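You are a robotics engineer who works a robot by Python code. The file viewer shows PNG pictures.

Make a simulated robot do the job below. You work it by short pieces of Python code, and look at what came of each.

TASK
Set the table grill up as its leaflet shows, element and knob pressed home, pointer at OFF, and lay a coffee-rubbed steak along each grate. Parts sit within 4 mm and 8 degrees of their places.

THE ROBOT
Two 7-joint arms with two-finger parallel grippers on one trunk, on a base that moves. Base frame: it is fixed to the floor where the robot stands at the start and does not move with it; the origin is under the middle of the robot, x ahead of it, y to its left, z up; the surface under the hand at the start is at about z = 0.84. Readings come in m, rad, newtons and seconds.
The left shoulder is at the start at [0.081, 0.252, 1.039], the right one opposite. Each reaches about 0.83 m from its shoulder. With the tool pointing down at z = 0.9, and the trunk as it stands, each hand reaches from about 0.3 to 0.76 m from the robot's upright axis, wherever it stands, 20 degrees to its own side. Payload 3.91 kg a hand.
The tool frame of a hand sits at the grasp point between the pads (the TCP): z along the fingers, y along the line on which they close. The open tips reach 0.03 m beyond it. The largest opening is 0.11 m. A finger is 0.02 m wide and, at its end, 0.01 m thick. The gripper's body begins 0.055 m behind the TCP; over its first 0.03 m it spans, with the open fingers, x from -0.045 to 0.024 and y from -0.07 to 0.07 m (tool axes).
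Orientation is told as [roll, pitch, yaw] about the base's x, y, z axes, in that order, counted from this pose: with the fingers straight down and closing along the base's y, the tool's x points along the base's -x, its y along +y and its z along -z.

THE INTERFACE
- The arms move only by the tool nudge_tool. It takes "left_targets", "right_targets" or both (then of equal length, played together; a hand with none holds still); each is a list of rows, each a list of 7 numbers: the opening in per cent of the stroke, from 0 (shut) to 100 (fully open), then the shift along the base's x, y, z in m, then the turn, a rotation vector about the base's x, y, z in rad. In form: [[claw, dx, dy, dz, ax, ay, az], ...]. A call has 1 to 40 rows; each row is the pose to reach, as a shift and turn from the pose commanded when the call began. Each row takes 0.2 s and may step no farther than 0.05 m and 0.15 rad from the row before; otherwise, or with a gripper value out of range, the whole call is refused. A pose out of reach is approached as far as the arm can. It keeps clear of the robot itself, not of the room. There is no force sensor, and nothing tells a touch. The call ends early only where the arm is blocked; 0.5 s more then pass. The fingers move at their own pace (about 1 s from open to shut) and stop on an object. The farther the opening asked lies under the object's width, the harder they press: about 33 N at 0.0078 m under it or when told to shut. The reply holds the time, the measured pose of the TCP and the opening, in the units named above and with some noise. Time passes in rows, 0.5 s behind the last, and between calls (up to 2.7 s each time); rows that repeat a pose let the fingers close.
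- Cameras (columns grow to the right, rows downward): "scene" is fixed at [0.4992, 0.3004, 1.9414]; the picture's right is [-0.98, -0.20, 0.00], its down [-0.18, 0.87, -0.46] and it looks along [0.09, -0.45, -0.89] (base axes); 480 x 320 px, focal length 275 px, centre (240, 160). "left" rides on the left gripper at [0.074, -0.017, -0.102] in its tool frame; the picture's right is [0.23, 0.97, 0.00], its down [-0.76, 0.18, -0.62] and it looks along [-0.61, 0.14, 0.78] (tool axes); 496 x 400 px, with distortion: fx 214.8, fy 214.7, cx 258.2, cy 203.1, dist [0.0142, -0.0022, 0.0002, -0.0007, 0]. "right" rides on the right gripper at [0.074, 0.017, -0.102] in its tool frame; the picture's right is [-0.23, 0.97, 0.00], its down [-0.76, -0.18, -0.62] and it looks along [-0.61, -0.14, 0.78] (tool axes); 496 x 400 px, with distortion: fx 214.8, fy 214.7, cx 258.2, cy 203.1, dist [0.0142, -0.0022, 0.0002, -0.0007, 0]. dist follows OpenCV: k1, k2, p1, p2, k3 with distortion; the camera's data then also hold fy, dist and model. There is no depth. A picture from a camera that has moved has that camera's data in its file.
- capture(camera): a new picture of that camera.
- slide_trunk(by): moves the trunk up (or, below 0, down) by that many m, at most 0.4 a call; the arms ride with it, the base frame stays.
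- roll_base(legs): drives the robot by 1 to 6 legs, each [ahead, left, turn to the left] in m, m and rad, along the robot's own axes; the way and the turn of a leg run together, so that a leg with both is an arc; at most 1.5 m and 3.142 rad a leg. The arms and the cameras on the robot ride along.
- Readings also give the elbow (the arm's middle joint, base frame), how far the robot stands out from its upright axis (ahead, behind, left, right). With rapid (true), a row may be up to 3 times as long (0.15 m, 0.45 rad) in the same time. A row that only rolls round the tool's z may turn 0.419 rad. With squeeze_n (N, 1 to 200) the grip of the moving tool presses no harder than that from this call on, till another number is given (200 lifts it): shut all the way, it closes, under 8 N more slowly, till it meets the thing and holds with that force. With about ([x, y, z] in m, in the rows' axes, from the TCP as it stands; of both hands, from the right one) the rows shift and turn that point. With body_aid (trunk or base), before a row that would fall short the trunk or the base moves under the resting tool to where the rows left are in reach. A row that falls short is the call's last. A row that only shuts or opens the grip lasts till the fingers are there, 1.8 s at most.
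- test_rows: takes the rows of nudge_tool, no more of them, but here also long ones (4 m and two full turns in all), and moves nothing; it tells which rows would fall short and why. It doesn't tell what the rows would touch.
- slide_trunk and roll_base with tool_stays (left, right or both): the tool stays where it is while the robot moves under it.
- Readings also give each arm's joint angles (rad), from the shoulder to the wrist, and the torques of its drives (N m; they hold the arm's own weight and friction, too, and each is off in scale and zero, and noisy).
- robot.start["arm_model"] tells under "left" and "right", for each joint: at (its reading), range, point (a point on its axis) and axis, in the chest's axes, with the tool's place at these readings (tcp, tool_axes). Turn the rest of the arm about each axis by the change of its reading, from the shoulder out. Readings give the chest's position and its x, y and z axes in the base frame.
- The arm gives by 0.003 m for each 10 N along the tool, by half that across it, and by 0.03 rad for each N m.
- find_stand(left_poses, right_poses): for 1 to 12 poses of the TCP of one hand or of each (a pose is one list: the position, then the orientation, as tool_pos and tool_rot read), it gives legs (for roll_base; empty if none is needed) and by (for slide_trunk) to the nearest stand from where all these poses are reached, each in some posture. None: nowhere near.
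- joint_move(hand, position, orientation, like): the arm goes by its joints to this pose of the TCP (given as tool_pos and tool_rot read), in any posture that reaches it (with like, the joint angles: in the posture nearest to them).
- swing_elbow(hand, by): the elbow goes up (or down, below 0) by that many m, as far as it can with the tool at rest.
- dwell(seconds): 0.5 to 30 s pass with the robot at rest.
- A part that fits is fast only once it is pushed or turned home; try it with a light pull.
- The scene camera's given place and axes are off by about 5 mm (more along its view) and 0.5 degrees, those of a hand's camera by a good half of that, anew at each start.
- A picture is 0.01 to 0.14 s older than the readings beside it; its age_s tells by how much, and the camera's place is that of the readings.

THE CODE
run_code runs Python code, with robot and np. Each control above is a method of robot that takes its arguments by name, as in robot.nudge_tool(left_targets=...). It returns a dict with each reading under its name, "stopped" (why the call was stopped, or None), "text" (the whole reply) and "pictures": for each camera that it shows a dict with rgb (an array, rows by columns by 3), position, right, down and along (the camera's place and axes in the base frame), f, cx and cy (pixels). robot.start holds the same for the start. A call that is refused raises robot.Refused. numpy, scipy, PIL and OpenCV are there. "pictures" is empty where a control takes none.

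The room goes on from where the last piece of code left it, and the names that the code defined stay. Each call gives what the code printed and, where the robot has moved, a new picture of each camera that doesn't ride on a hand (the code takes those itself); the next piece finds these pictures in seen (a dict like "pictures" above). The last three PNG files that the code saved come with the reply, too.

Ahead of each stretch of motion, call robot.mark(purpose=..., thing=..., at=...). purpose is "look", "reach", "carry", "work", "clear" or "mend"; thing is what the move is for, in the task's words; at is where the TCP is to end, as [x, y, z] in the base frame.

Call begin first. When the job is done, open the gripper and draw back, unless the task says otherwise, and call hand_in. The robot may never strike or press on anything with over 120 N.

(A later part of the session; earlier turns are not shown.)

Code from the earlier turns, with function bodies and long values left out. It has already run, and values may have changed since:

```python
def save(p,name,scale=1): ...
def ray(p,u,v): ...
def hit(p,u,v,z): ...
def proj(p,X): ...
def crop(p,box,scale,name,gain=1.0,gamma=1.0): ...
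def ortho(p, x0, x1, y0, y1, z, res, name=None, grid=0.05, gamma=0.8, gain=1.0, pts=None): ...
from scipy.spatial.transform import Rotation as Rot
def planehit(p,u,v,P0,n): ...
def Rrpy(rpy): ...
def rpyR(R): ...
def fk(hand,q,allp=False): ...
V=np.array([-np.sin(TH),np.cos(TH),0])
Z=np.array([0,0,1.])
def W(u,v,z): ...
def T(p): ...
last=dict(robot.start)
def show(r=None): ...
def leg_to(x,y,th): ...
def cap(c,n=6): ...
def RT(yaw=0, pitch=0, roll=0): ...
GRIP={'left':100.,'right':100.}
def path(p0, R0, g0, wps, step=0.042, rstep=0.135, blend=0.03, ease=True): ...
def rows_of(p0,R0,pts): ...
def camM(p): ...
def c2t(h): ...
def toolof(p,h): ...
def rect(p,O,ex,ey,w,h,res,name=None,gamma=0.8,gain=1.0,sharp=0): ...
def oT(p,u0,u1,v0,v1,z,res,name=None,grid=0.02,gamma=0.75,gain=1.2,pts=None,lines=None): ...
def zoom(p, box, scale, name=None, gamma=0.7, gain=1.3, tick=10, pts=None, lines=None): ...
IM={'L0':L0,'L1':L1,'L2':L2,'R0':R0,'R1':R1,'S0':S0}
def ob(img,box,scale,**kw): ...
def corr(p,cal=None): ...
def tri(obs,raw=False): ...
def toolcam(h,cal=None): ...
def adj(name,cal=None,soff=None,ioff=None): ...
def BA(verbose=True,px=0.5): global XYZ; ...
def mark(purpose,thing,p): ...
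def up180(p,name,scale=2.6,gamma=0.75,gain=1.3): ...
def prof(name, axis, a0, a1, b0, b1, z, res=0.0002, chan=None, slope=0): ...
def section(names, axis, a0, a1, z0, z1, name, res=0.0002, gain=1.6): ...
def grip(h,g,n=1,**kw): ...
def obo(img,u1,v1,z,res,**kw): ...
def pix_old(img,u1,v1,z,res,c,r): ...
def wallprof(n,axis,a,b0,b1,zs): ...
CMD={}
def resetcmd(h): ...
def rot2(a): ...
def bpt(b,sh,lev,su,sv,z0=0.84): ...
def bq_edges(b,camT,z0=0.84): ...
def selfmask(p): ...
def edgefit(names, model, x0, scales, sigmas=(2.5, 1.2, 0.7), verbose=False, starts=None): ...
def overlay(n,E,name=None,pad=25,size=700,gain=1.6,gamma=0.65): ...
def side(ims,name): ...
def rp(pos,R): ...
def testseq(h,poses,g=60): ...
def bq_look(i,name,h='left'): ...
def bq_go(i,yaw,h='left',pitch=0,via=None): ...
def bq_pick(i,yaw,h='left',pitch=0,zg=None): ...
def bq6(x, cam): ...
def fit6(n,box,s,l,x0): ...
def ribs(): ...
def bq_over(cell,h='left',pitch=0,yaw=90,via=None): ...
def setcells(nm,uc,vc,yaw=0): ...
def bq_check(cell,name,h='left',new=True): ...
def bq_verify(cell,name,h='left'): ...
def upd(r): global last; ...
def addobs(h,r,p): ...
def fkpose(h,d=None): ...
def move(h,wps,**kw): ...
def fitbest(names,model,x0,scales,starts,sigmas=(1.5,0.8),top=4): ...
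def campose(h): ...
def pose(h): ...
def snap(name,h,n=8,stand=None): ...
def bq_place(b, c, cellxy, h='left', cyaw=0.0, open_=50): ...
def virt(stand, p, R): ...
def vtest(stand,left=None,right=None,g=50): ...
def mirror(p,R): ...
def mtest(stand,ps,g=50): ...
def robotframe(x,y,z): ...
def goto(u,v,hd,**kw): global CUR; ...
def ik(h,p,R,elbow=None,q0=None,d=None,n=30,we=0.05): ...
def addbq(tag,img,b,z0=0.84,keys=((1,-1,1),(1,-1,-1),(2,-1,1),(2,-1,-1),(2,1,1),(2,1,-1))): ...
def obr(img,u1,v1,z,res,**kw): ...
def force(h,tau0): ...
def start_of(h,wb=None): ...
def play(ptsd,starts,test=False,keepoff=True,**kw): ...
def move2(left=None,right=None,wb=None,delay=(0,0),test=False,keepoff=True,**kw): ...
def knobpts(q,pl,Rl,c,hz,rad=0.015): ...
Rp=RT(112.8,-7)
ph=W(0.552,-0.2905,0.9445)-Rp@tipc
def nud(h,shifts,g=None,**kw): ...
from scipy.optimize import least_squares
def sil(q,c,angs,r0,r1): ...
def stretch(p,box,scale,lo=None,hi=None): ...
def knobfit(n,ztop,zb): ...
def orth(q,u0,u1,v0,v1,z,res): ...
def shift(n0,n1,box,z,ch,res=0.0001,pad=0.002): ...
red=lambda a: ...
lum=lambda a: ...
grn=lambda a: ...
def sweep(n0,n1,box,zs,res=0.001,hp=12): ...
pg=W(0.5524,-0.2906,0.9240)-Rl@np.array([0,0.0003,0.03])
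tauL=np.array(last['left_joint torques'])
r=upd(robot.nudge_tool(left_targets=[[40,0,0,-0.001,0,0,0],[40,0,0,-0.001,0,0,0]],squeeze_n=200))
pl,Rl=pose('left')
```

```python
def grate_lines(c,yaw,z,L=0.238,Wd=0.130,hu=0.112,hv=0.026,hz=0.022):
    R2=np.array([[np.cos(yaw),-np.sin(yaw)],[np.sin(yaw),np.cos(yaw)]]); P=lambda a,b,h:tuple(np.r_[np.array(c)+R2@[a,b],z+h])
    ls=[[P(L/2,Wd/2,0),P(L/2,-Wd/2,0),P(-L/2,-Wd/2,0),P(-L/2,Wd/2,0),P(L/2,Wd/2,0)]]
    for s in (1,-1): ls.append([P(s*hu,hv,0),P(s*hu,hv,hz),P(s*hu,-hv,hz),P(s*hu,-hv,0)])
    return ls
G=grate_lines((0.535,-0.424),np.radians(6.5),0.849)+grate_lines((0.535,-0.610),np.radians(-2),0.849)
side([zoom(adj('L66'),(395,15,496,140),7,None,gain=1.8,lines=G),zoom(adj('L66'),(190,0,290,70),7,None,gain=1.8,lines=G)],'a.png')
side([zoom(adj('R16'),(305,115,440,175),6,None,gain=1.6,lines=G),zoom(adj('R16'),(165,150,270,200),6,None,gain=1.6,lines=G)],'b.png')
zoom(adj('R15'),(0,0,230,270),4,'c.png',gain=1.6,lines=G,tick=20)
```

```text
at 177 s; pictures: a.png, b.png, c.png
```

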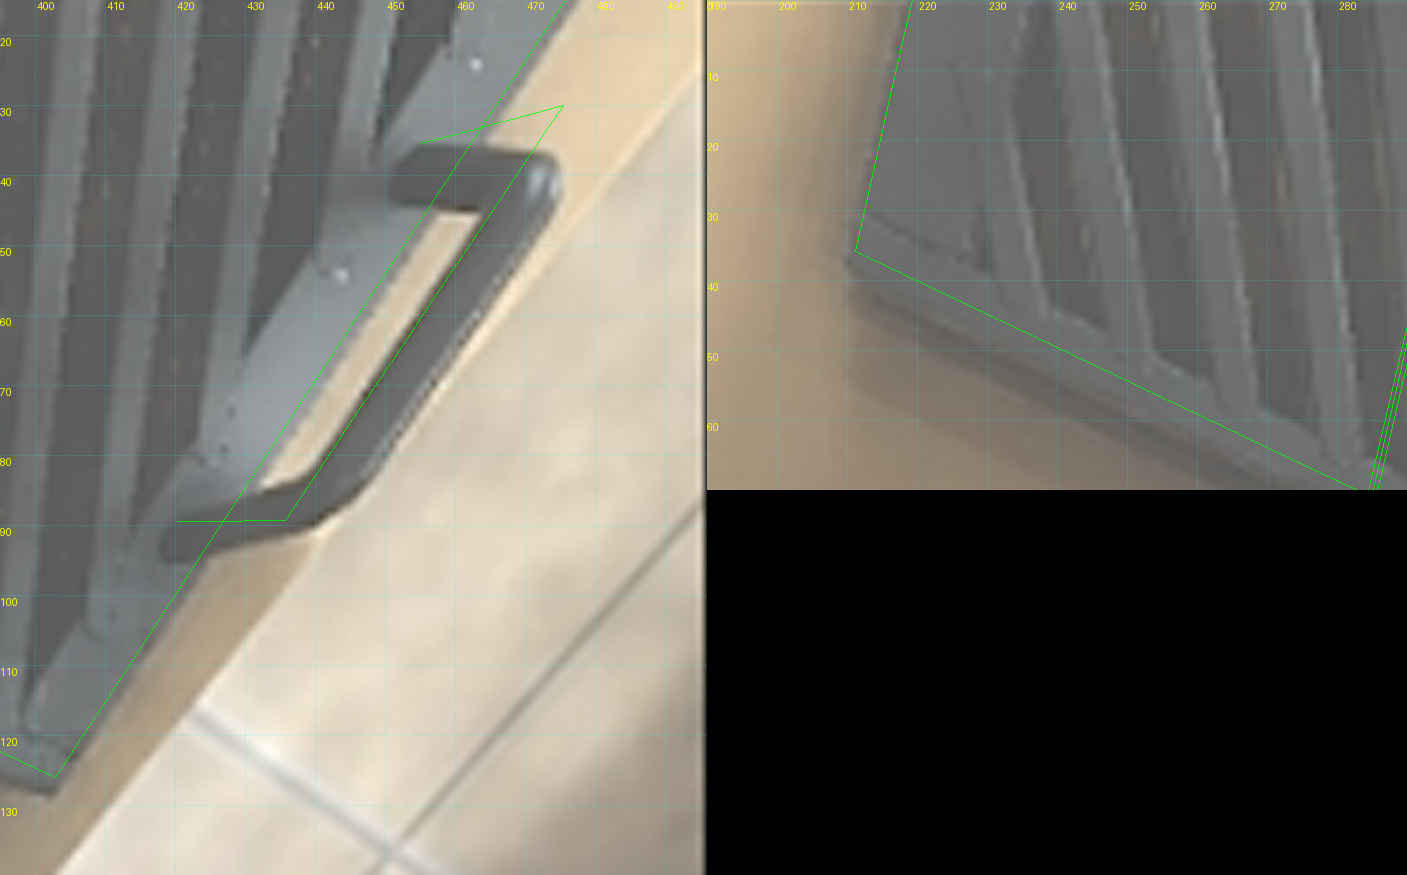

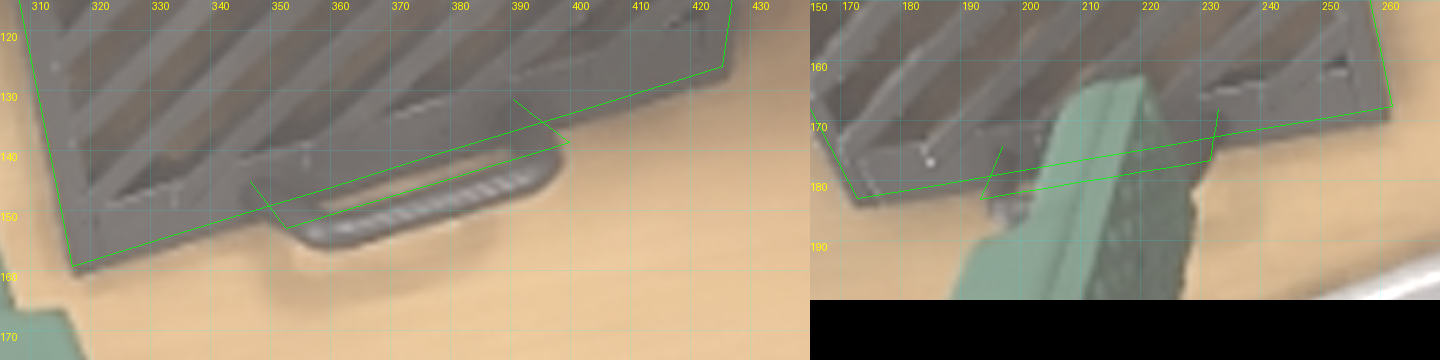

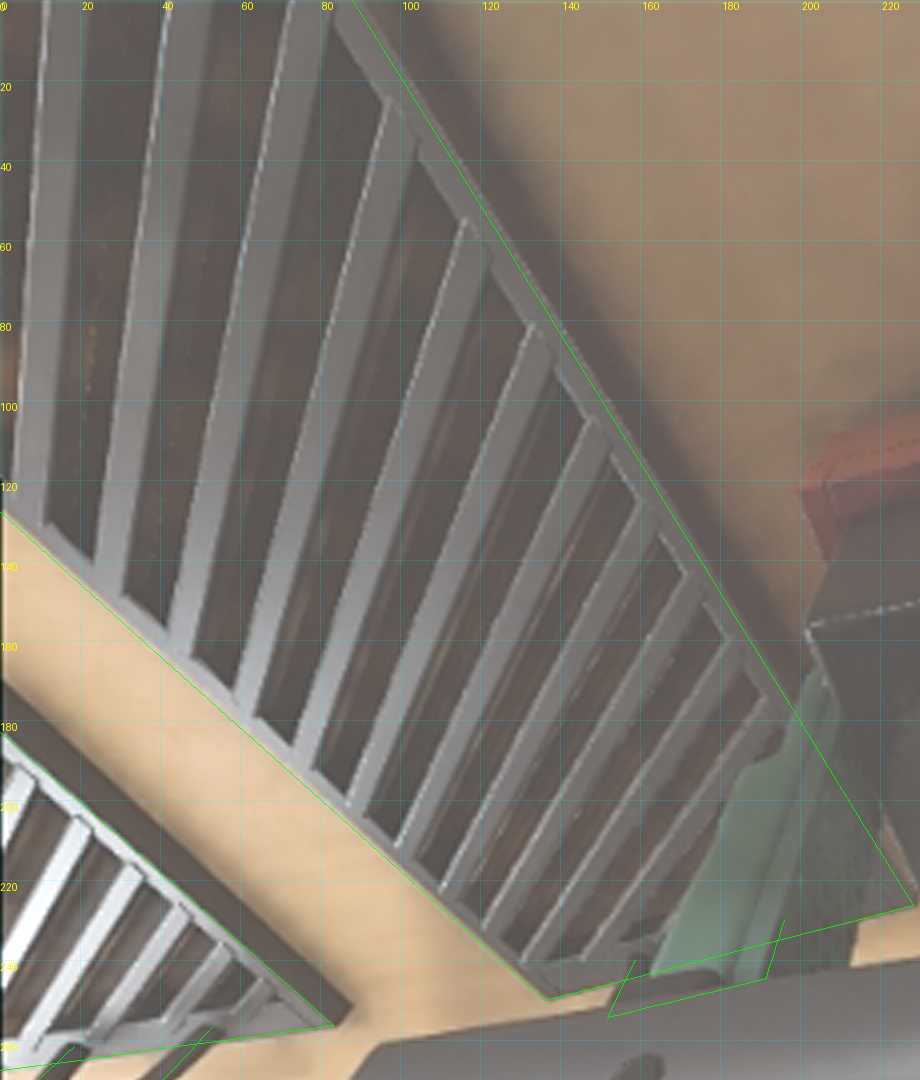

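```python
def gp(c,yaw,z,a,b,h):
    return W(c[0]+np.cos(yaw)*a-np.sin(yaw)*b,c[1]+np.sin(yaw)*a+np.cos(yaw)*b,z+h)
def linedist(q,A,B,uv):
    ts=np.linspace(0,1,41); P=np.array([proj(q,A+(B-A)*t) for t in ts]); i=np.clip(np.argmin(np.linalg.norm(P-uv,axis=1)),0,39)
    d=P[i+1]-P[i]; d/=np.linalg.norm(d); e=np.array(uv)-P[i]; return d[0]*e[1]-d[1]*e[0]
Q={n:adj(n) for n in ('L66','R16','R15','L45')}
def rs(x):
    c=x[:2]; yaw=x[2]; z,L,Wd,hu,hv,hz=x[3:9]; c2=x[9:11]; y2=x[11]; o=[]
    g=lambda a,b,h=0:gp(c,yaw,z,a,b,h); g2=lambda a,b,h=0:gp(c2,y2,z,a,b,h)
    for n,X,uv in [('L66',g(-L/2,Wd/2),(402.5,128.3)),('L66',g(L/2,Wd/2),(210,37)),('L66',g(-hu,hv),(420.5,92)),('L66',g(-hu,-hv),(453.5,40)),
                   ('R16',g(L/2,-Wd/2),(317.5,161.2)),('R16',g(L/2,Wd/2),(426.7,127.8)),('R15',g(L/2,-Wd/2),(135.5,250.5)),
                   ('R16',g2(L/2,-Wd/2),(172.5,184.3)),('R16',g2(L/2,Wd/2),(261.5,170.2)),('R15',g2(L/2,Wd/2),(84,256.5))]:
        o+=list(proj(Q[n],X)-uv)
    o.append(linedist(Q['L66'],g(-hu,hv,hz),g(-hu,-hv,hz),(457,63.5))); o.append(linedist(Q['R16'],g(hu,hv,hz),g(hu,-hv,hz),(376,149.3)))
    o.append(linedist(Q['R15'],g(-L/2,Wd/2),g(L/2,Wd/2),(90.5,0.5))); o.append(linedist(Q['R15'],g(-L/2,-Wd/2),g(L/2,-Wd/2),(0,127.5)))
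    o.append(linedist(Q['R15'],g2(-L/2,Wd/2),g2(L/2,Wd/2),(0,182.5)))
    return np.array(o)
f=least_squares(rs,[0.535,-0.424,0.113,0.849,0.238,0.13,0.112,0.026,0.024,0.535,-0.61,-0.035],x_scale=0.001); print(np.round(f.x,4),np.degrees(f.x[[2,11]]),np.round(f.fun,1))
GF=f.x
def gposes(c,yaw,ztcp,lean,hu=0.113):
    yr=np.radians(yaw); out=[]
    for s,h in ((1,'left'),(-1,'right')):
        R_=RT(90*s+yaw,-lean); rod=gp(c,yr,0,s*hu,0,ztcp); out.append((rod-R_@np.array([0,0,0.016]),R_))
    return out
def tst(stand,seq,lean):
    L_=[];R__=[]
    for c,yaw,z in seq:
        a,b=gposes(c,yaw,z,lean); L_.append(a); R__.append(b)
    print(stand,lean,vtest(stand,left=L_,right=R__)[:330])
g1=((0.535,-0.424),6.5); g2=((0.535,-0.610),-2); PL=((0.552,-0.042),0); PR=((0.552,-0.1745),0)
for st in [(0.1,-0.07,-25),(0.1,-0.09,-25),(0.12,-0.08,-27)]:
    for ln in (15,22): tst(st,[g1+(0.93,),g1+(0.873,),g1+(0.985,),PL+(0.985,),PL+(0.935,)],ln)
```

```text
[ 0.535  -0.4225  0.1067  0.8497  0.2395  0.1304  0.1131  0.025   0.0253
  0.5357 -0.6091 -0.0481] [ 6.11473833 -2.75635192] [-0.4 -0.1 -0.5 -0.8  0.1 -1.   0.7 -0.4  0.1 -1.4 -0.2 -0.6  1.   0.3
 -0.1 -0.5  0.5 -0.7 -0.   1.5 -0.3 -0.4  1.2  0.  -0.4]
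(0.1, -0.07, -25) 15 every row is in reach
(0.1, -0.07, -25) 22 every row is in reach
(0.1, -0.09, -25) 15 right hand would fall short: row 5 (row 5: the arm would meet the robot's body; short by 0.038 m and 0.0 rad; the last pose is in reach with the trunk moved by 0.1 m; with body_aid the robot looks for a place from which the rows are in reach)
(0.1, -0.09, -25) 22 every row is in reach
(0.12, -0.08, -27) 15 right hand would fall short: row 4 (row 4: the arm would meet the robot's body; short by 0.008 m and 0.0 rad; the last pose is in reach with the trunk moved by 0.1 m; with body_aid the robot looks for a place from which the rows are in reach)
(0.12, -0.08, -27) 22 every row is in reach
at 177 s; pictures: scene
```

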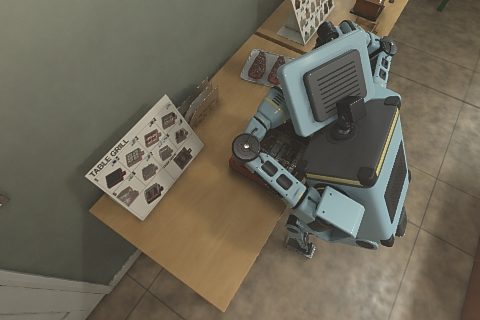

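```python
g1=((0.535,-0.4225),6.1); g2=((0.5357,-0.609),-2.8)
def ok(stand,seq,lean):
    L_=[];R__=[]
    for c,yaw,z in seq:
        a,b=gposes(c,yaw,z,lean); L_.append(a); R__.append(b)
    t=vtest(stand,left=L_,right=R__)
    return '.' if t.strip()=='every row is in reach' else ('B' if ('left hand would' in t and 'right hand would' in t) else 'L' if 'left hand would' in t else 'R' if 'right hand would' in t else '?')
import time; t0=time.time()
for name,g,P_,vs in (('g1',g1,PL,np.arange(-0.02,-0.151,-0.02)),('g2',g2,PR,np.arange(-0.17,-0.301,-0.02))):
    print(name,np.round(vs,2))
    for ub,hd in ((0.10,-20),(0.10,-25),(0.12,-25),(0.10,-30)):
        for ln in (20,26):
            print(ub,hd,ln,' '.join(ok((ub,v,hd),[g+(0.93,),g+(0.875,),g+(0.99,),P_+(0.99,),P_+(0.937,)],ln) for v in vs),round(time.time()-t0))
```

```text
g1 [-0.02 -0.04 -0.06 -0.08 -0.1  -0.12 -0.14]
0.1 -20 20 L L L . . . R 6
0.1 -20 26 L L . . . . . 12
0.1 -25 20 L . . . . R R 19
0.1 -25 26 . . . . . . R 23
0.12 -25 20 L . . . R R R 31
0.12 -25 26 . . . . . R R 37
0.1 -30 20 . . . R R R R 43
0.1 -30 26 . . . . R R R 49
g2 [-0.17 -0.19 -0.21 -0.23 -0.25 -0.27 -0.29]
0.1 -20 20 L L L L L B R 57
0.1 -20 26 L L L L L . R 63
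0.1 -25 20 L L L L R R R 69
0.1 -25 26 L L L . . R R 75
0.12 -25 20 L L L B R R R 82
0.12 -25 26 L L L . R R R 89
0.1 -30 20 L L R R R R R 96
0.1 -30 26 L . . R R R R 103
at 177 s; pictures: scene
```

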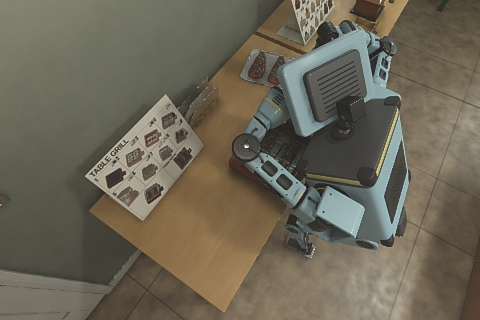

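```python
LEAN=28
(pL,RL),(pR,RR)=gposes(*g1,0.875,LEAN)
mark('reach','first grate',pL)
goto(0.10,-0.07,-25)
show()
snap('L67','left'); snap('R17','right')
up180(IM['L67'],'a.png'); up180(IM['R17'],'b.png')
```

```text
leg [-0.1222  0.0664 -0.5226]
stand [ 0.1009 -0.0712  0.    ] -25.65 stopped None t 178.8 chest [0.1105, -0.1476, 1.0688]
left [ 0.3489 -0.3512  0.999 ] [ 0.2 12.2 74.6]
right [ 0.2317 -0.5908  1.0056] [  0.3  -0.  -30.2]
t 178.8 stopped None base [0.0678, -0.1032, -0.823] chest [0.1105, -0.1476, 1.0688]
left T [ 0.3487 -0.3506  0.9992] W [0.1959, -0.454, 0.9992] rpy [ 0.1 12.2 53.1] w 0.0397 elbow [0.4783, -0.2664, 1.1257] q [2.327, -0.099, -1.344, 1.733, -1.443, 1.552, 0.469]
right T [ 0.2316 -0.5916  1.0058] W [-0.0013, -0.6353, 1.0058] rpy [  0.2  -0.1 -51.7] w 0.0437 elbow [-0.2802, -0.585, 1.073] q [2.236, 1.546, -1.187, 2.224, -1.257, 1.944, -2.32]
at 179 s; pictures: scene, a.png, b.png
```

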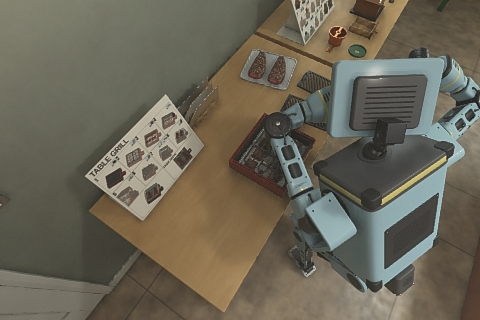

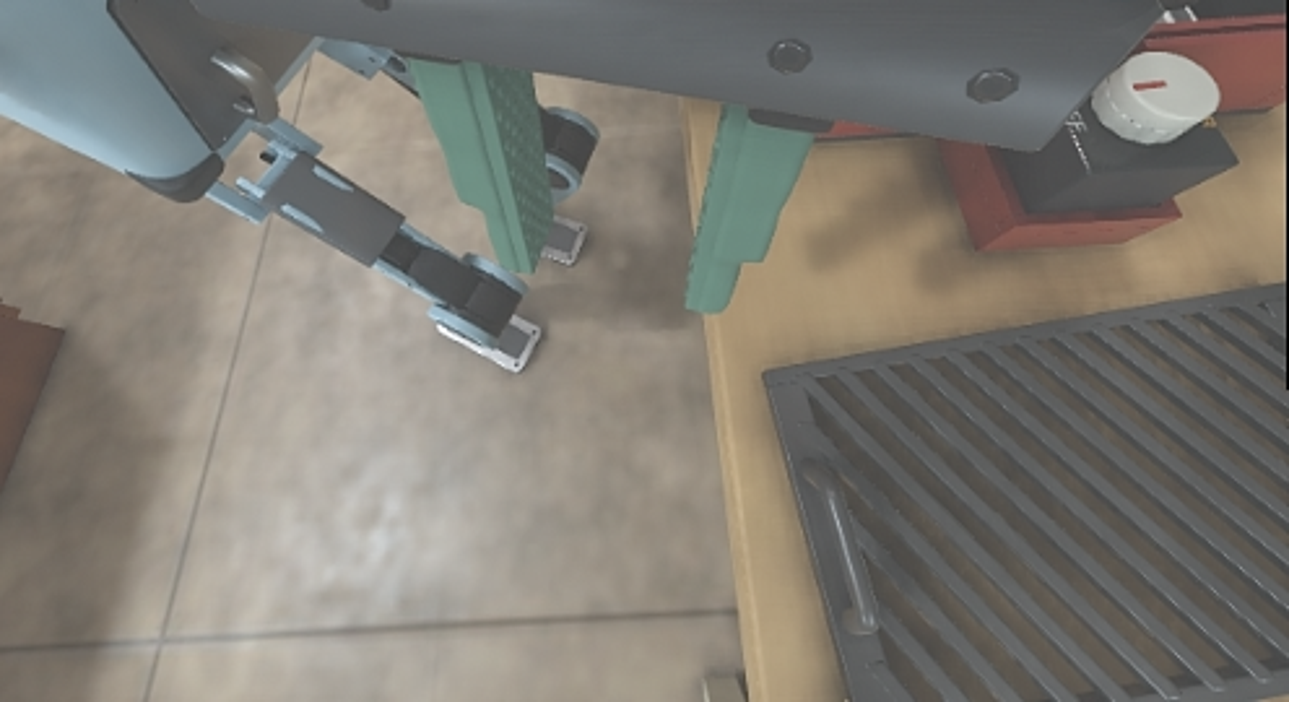

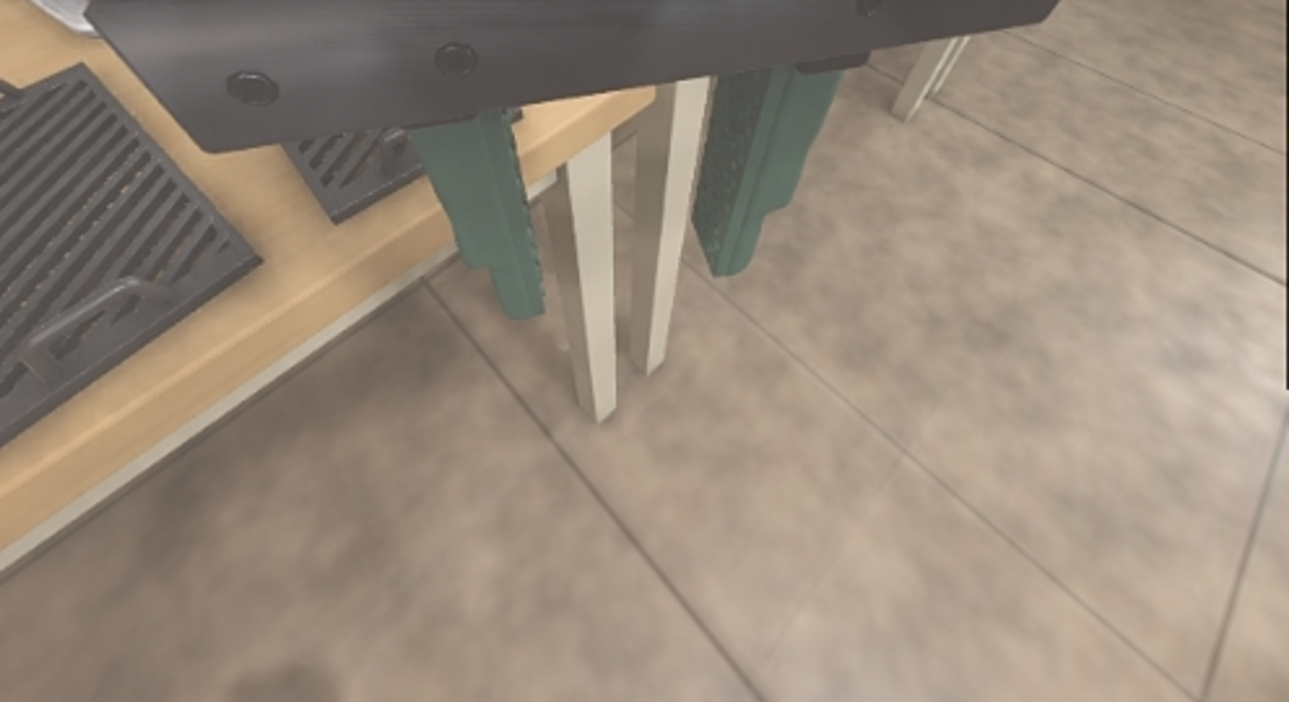

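```python
def GL(c,yaw,z=0.8497): return grate_lines(c,np.radians(yaw),z,0.2395,0.1304,0.1131,0.025,0.0253)
a=np.linspace(0,2*np.pi,25); kl=[[(0.5522+0.015*np.cos(x),-0.2904+0.015*np.sin(x),z) for x in a] for z in (0.9185,0.9365)]
box=[[(0.525,-0.2645,0.9175),(0.579,-0.2645,0.9175),(0.579,-0.316,0.9175),(0.525,-0.316,0.9175),(0.525,-0.2645,0.9175)]]
side([zoom(adj('L67'),(10,170,135,270),5.5,None,gain=1.6,tick=0).rotate(180),zoom(adj('L67'),(10,170,135,270),5.5,None,gain=1.6,tick=0,lines=kl+box).rotate(180)],'a.png')
side([zoom(adj('L67'),(100,0,230,145),5,None,gain=1.6,lines=GL(*g1)),zoom(adj('R17'),(355,90,496,255),5,None,gain=1.6,lines=GL(*g1)+GL(*g2))],'b.png')
```

```text
at 179 s; pictures: a.png, b.png
```

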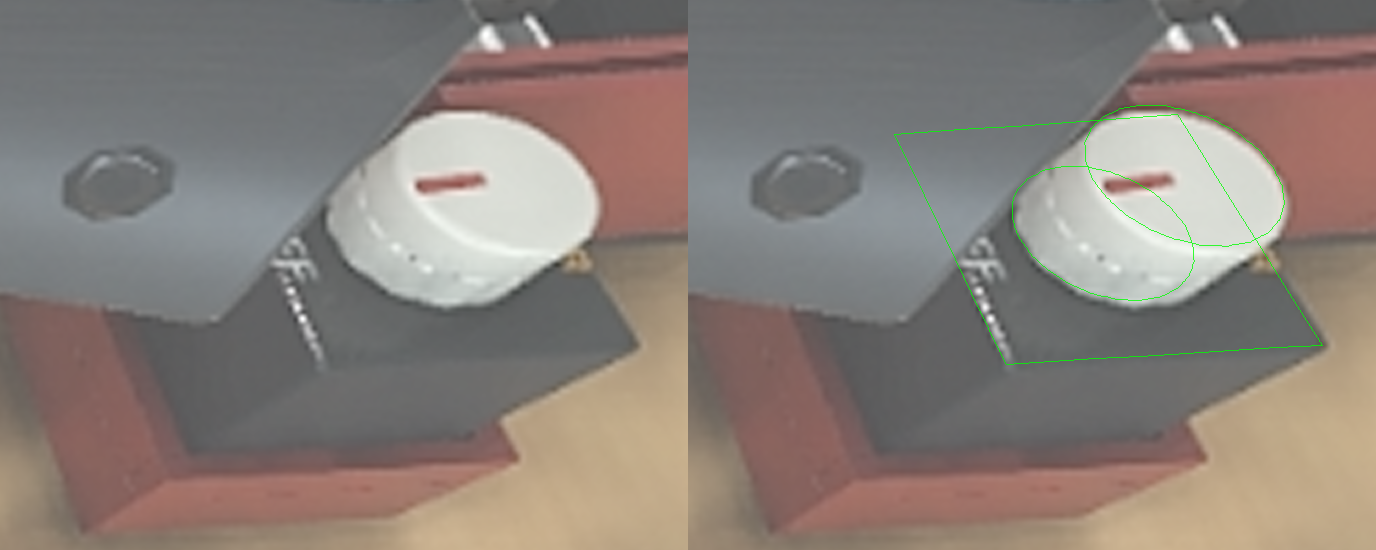

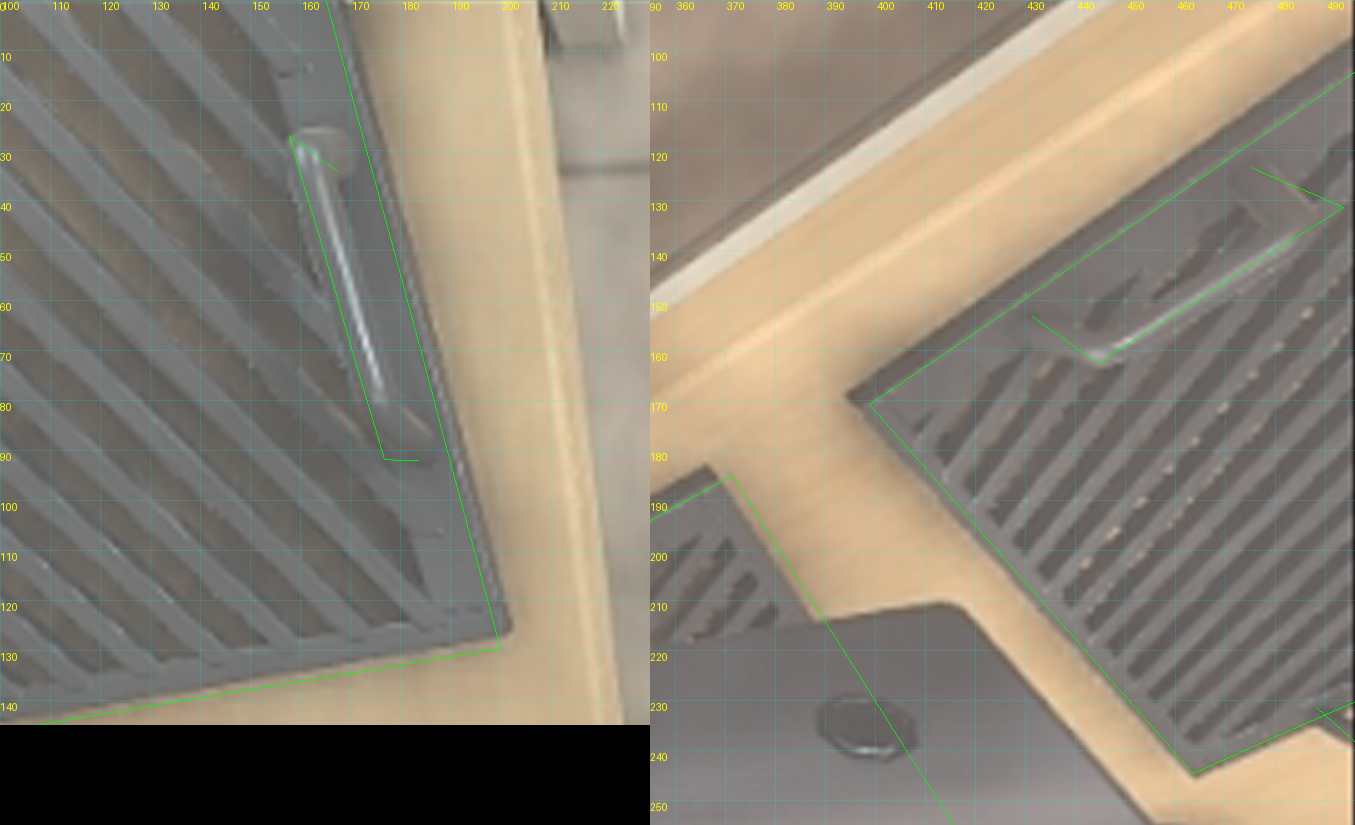

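```python
def gposes(c,yaw,zrod,lean,hu=0.1131):
    yr=np.radians(yaw); out=[]
    for s,h in ((1,'left'),(-1,'right')):
        R_=RT(90*s+yaw,-lean); rod=gp(c,yr,0,s*hu,0,zrod); out.append((rod-R_@np.array([0,0,0.015]),R_))
    return out
g1=((0.5345,-0.4240),6.1)
(pL,RL),(pR,RR)=gposes(*g1,0.875,LEAN)
mark('reach','first grate',pL)
wl=[(W(0.56,-0.395,0.985),RT(92,-24),36),(pL+Z*0.03,RL,32)]
wr=[(W(0.36,-0.50,0.975),RT(-70,-20),36),(pR+Z*0.03,RR,32)]
move2(left=wl,right=wr,test=True)
move2(left=wl,right=wr)
snap('L68','left'); snap('R18','right')
side([zoom(adj('L68'),(130,60,390,240),2.7,None,gain=1.6,lines=GL(*g1),tick=20).rotate(180),zoom(adj('R18'),(130,60,390,240),2.7,None,gain=1.6,lines=GL(*g1),tick=20).rotate(180)],'a.png')
side([oT(adj('L68'),0.61,0.69,-0.45,-0.37,0.875,0.00013,None,grid=0.01,gain=1.6,lines=[GL(*g1)[1][1:3]]),oT(adj('R18'),0.38,0.46,-0.475,-0.395,0.875,0.00013,None,grid=0.01,gain=1.6,lines=[GL(*g1)[2][1:3]])],'b.png')
```

```text
9 rows: every row is in reach
left 9 rows t 181.4 T [ 0.6474 -0.4023  0.9173] err mm [ 1.1  2.7 -0.9] off [ 1.1  2.7 -0.9] roterr [-0.34  0.05  0.1 ] w 0.0353 elbowT [ 0.587 -0.011  1.046] 
   q [2.089, 0.119, -1.395, 1.187, -1.7, 1.216, 0.042] tau [21.21, 0.67, 7.56, 0.87, -0.02, -0.5, 0.08]
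right 9 rows t 181.4 T [ 0.4235 -0.4444  0.9178] err mm [ 0.7 -1.4 -0.5] off [ 0.7 -1.4 -0.5] roterr [0.28 0.11 0.16] w 0.0358 elbowT [ 0.152 -0.656  1.042] 
   q [2.042, 0.948, -1.363, 1.899, -1.127, 1.515, -1.161] tau [14.95, 0.78, 7.59, 0.73, 0.46, -0.18, -0.04]
at 181 s; pictures: scene, a.png, b.png
```

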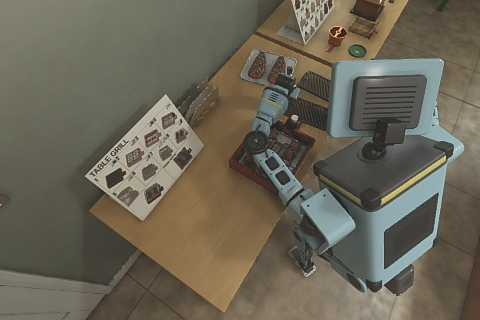

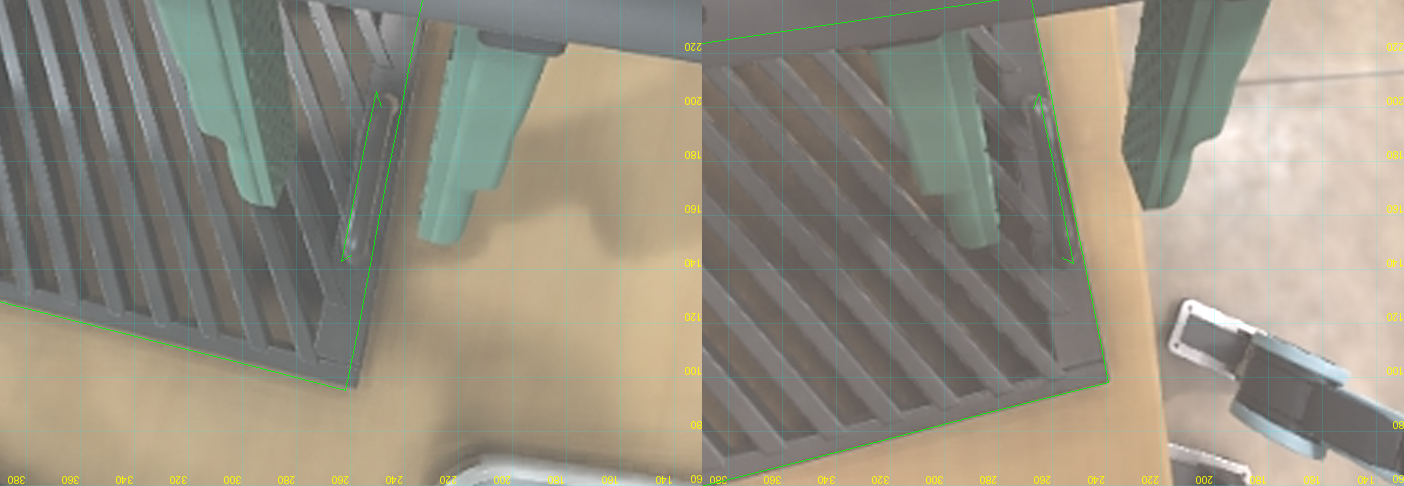

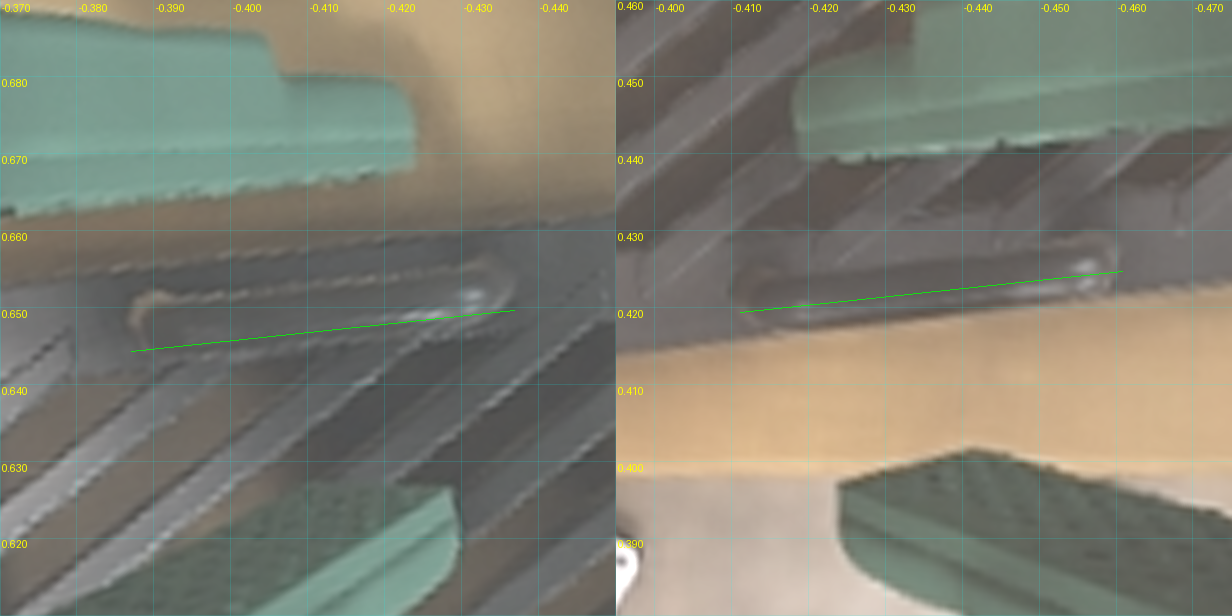

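```python
g1=((0.5362,-0.4233),6.0); HU=0.1141
(pL,RL),(pR,RR)=gposes(*g1,0.875,LEAN,HU)
mark('reach','first grate',pL)
move2(left=[(pL,RL,24,0.015)],right=[(pR,RR,24,0.015)],wb=0.7)
def grip2(g,n=1,**kw):
    r=upd(robot.nudge_tool(left_targets=[[g,0,0,0,0,0,0]]*n,right_targets=[[g,0,0,0,0,0,0]]*n,**kw)); GRIP['left']=GRIP['right']=g
    print('grip',g,'w',r['left_gripper_width'],r['right_gripper_width'],'t',r['t'],r['stopped'],[np.round(T(pose(h)[0]),4) for h in ('left','right')]); return r
tauL=np.array(last['left_joint torques']); tauR=np.array(last['right_joint torques'])
grip2(0); print(force('left',tauL),force('right',tauR))
snap('L69','left'); snap('R19','right')
side([zoom(adj('L69'),(130,60,390,240),2.7,None,gain=1.6,lines=GL(*g1),tick=20).rotate(180),zoom(adj('R19'),(130,60,390,240),2.7,None,gain=1.6,lines=GL(*g1),tick=20).rotate(180)],'a.png')
```

```text
left 3 rows t 182.8 T [ 0.6485 -0.4051  0.8904] err mm [-0.5 -0.7  2.2] off [0.5 1.6 1.4] roterr [ 0.16 -0.15 -0.01] w 0.0268 elbowT [ 0.582 -0.016  1.031] 
   q [2.051, 0.108, -1.415, 1.168, -1.723, 1.183, 0.023] tau [20.75, 0.34, 7.35, 1.01, 0.07, -0.44, 0.03]
right 3 rows t 182.8 T [ 0.4228 -0.4418  0.8876] err mm [-0.7  0.5 -0.6] off [-0.  -0.7 -1. ] roterr [-0.05 -0.17 -0.3 ] w 0.0268 elbowT [ 0.149 -0.654  1.03 ] 
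   q [1.986, 0.953, -1.382, 1.916, -1.185, 1.461, -1.168] tau [14.64, 0.43, 7.53, 0.92, 0.48, -0.15, -0.02]
grip 0 w 0.0077 0.0078 t 183.4 None [array([ 0.648 , -0.4052,  0.8905]), array([ 0.4225, -0.4419,  0.8875])]
(array([ 0.7,  0. , -0.3]), array([ 0.05, -0.21,  0.04])) (array([ 0.6, -1.7,  0.2]), array([0.11, 0.31, 0.05]))
at 183 s; pictures: scene, a.png
```

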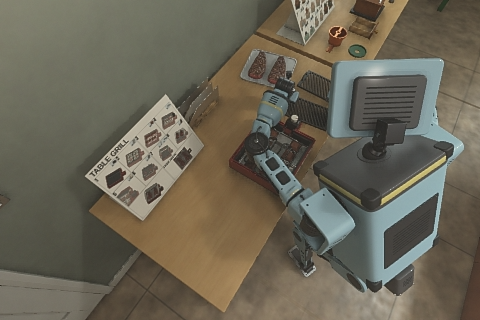

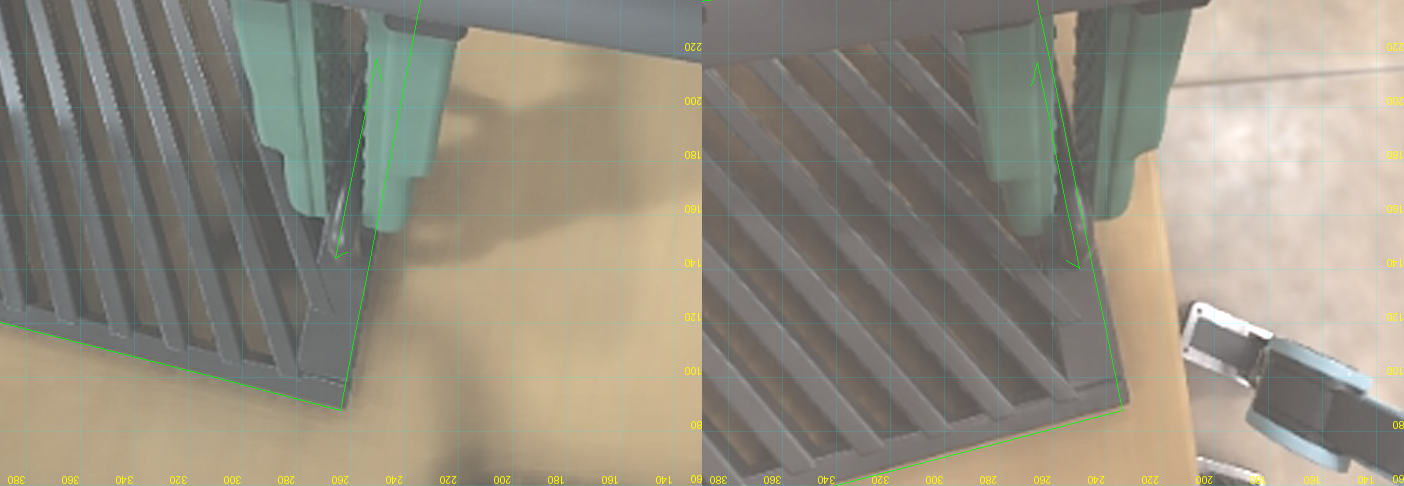

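```python
def carry2(c0,wps,g=None,test=False,keepoff=False,**kw):
    # c0: the reference point of the held thing now (base frame); wps: (new reference point, yaw change deg[, step])
    pts=path(c0,np.eye(3),0,[(w[0],Rot.from_euler('z',np.radians(w[1])).as_matrix(),0)+((w[2],) if len(w)>2 else (0.038,)) for w in wps])
    ptsd={}; starts={}
    for h in ('left','right'):
        p,R=pose(h); starts[h]=(p,R); ptsd[h]=[(c+Rz@(p-c0),Rz@R,GRIP[h] if g is None else g) for c,Rz,_ in pts]
    return play(ptsd,starts,test=test,keepoff=keepoff,**kw)
c0=W(0.5355,-0.4232,0.84)
HG={h:pose(h) for h in ('left','right')}; HG['c']=c0; HG['yaw']=6.0
wps=[(c0+Z*0.03,0,0.02),(c0+Z*0.10+V*0.005,-1),(W(0.540,-0.38,0.958),-2),(W(0.551,-0.16,0.955),-6),(W(0.552,-0.055,0.932),-6),(W(0.552,-0.043,0.921),-6,0.015)]
mark('carry','first grate',HG['left'][0]+W(0.552,-0.042,0.901)-c0)
carry2(c0,wps,test=True)
carry2(c0,wps)
print(force('left',tauL),force('right',tauR))
snap('L70','left'); snap('R20','right')
up180(IM['L70'],'a.png'); up180(IM['R20'],'b.png')
```

```text
15 rows: every row is in reach
left 15 rows t 186.9 T [ 0.6657 -0.0378  0.9709] err mm [-0.1 -0.9 -0.6] off [-0.1  0.6  0.9] roterr [ 0.19 -0.19 -0.11] w 0.0077 elbowT [0.548 0.325 1.052] 
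   q [2.011, 1.166, -1.159, 1.99, -1.358, 1.395, -0.297] tau [13.84, 2.37, 9.0, -0.38, 0.25, -0.71, 0.13]
right 15 rows t 186.9 T [ 0.4386 -0.0491  0.968 ] err mm [ 1.   0.7 -0.5] off [ 0.7 -0.2 -1.6] roterr [ 0.02  0.45 -0.06] w 0.0078 elbowT [ 0.372 -0.441  1.118] 
   q [2.313, -0.019, -1.473, 1.869, -1.314, 1.124, -0.126] tau [15.45, 1.9, 9.52, -1.47, 0.1, -0.74, -0.09]
(array([ 2.2,  6.2, -9.6]), array([-2.31,  0.51, -0.17])) (array([5.9, 0.4, 4.9]), array([0.05, 0.55, 0.35]))
at 187 s; pictures: scene, a.png, b.png
```

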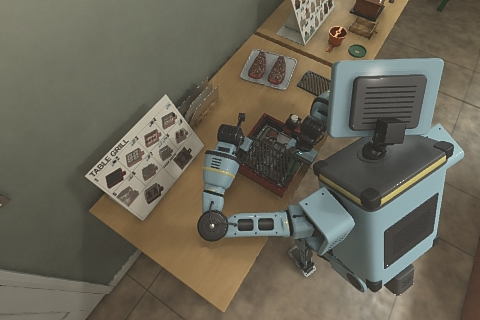

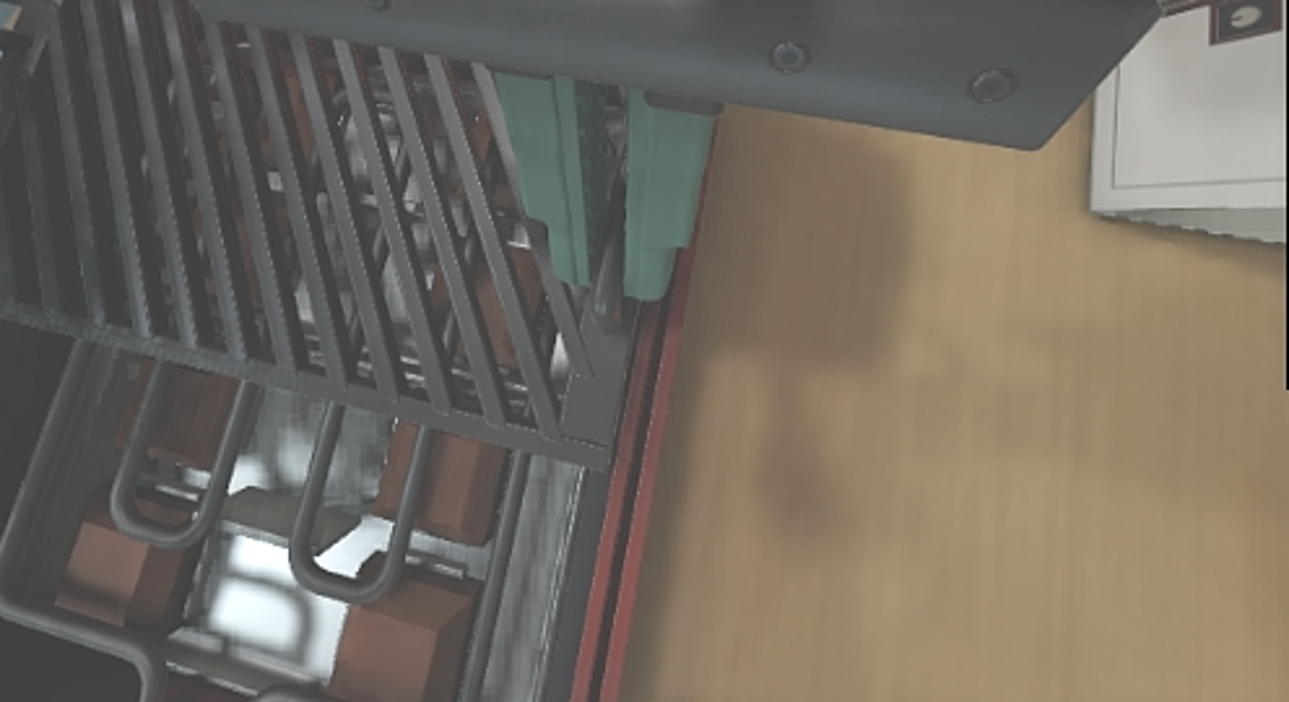

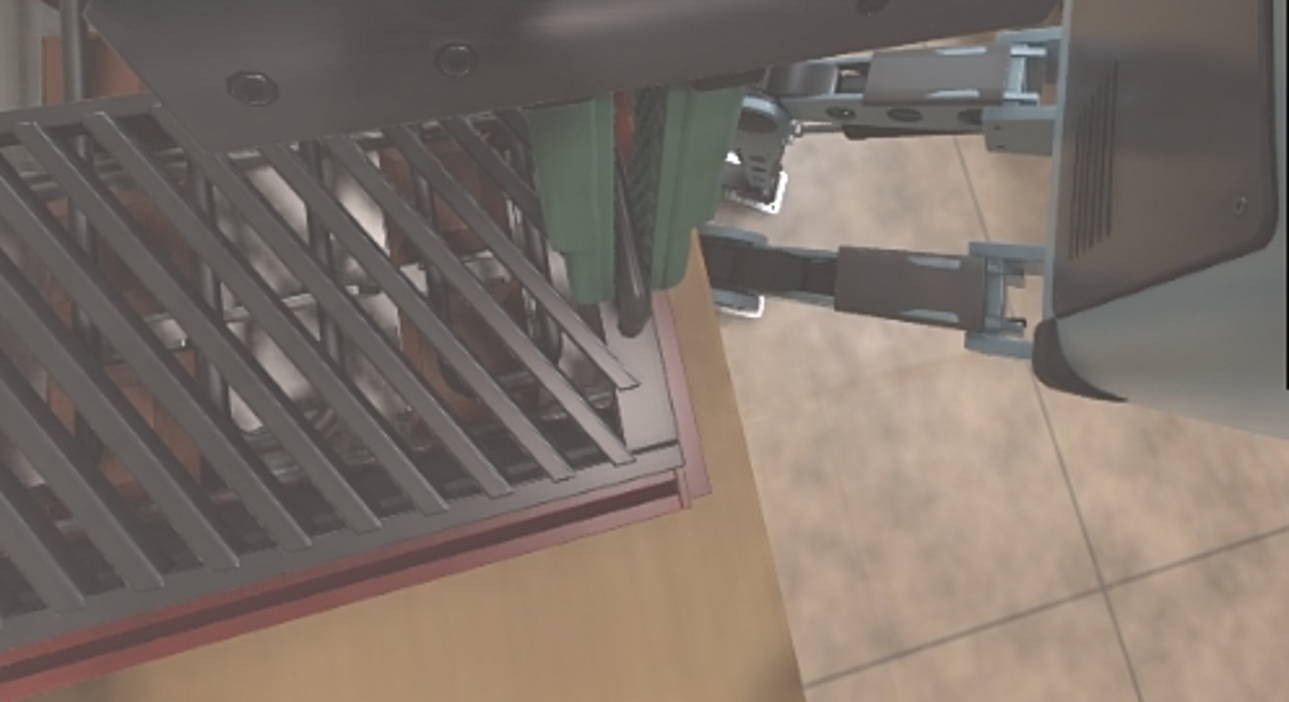

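```python
side([oT(adj('L70'),0.64,0.70,-0.17,-0.07,0.9303,0.00014,None,grid=0.01,gain=1.7),oT(adj('L70'),0.64,0.70,-0.17,-0.07,0.9125,0.00014,None,grid=0.01,gain=1.7)],'a.png')
side([oT(adj('R20'),0.41,0.58,-0.03,0.055,0.9303,0.00018,None,grid=0.01,gain=1.7),oT(adj('R20'),0.41,0.58,-0.03,0.055,0.9125,0.00018,None,grid=0.01,gain=1.7)],'b.png')
side([oT(adj('L66'),0.56,0.70,-0.27,-0.17,0.9125,0.00018,None,grid=0.01,gain=1.7),oT(adj('L70'),0.56,0.70,-0.27,-0.17,0.9125,0.00018,None,grid=0.01,gain=1.7)],'c.png')
print(T(adj('L70')['position']),T(adj('R20')['position']))
```

```text
[ 0.68238055 -0.05653043  1.0970168 ] [ 0.45809327 -0.03232594  1.09373678]
at 187 s; pictures: a.png, b.png, c.png
```

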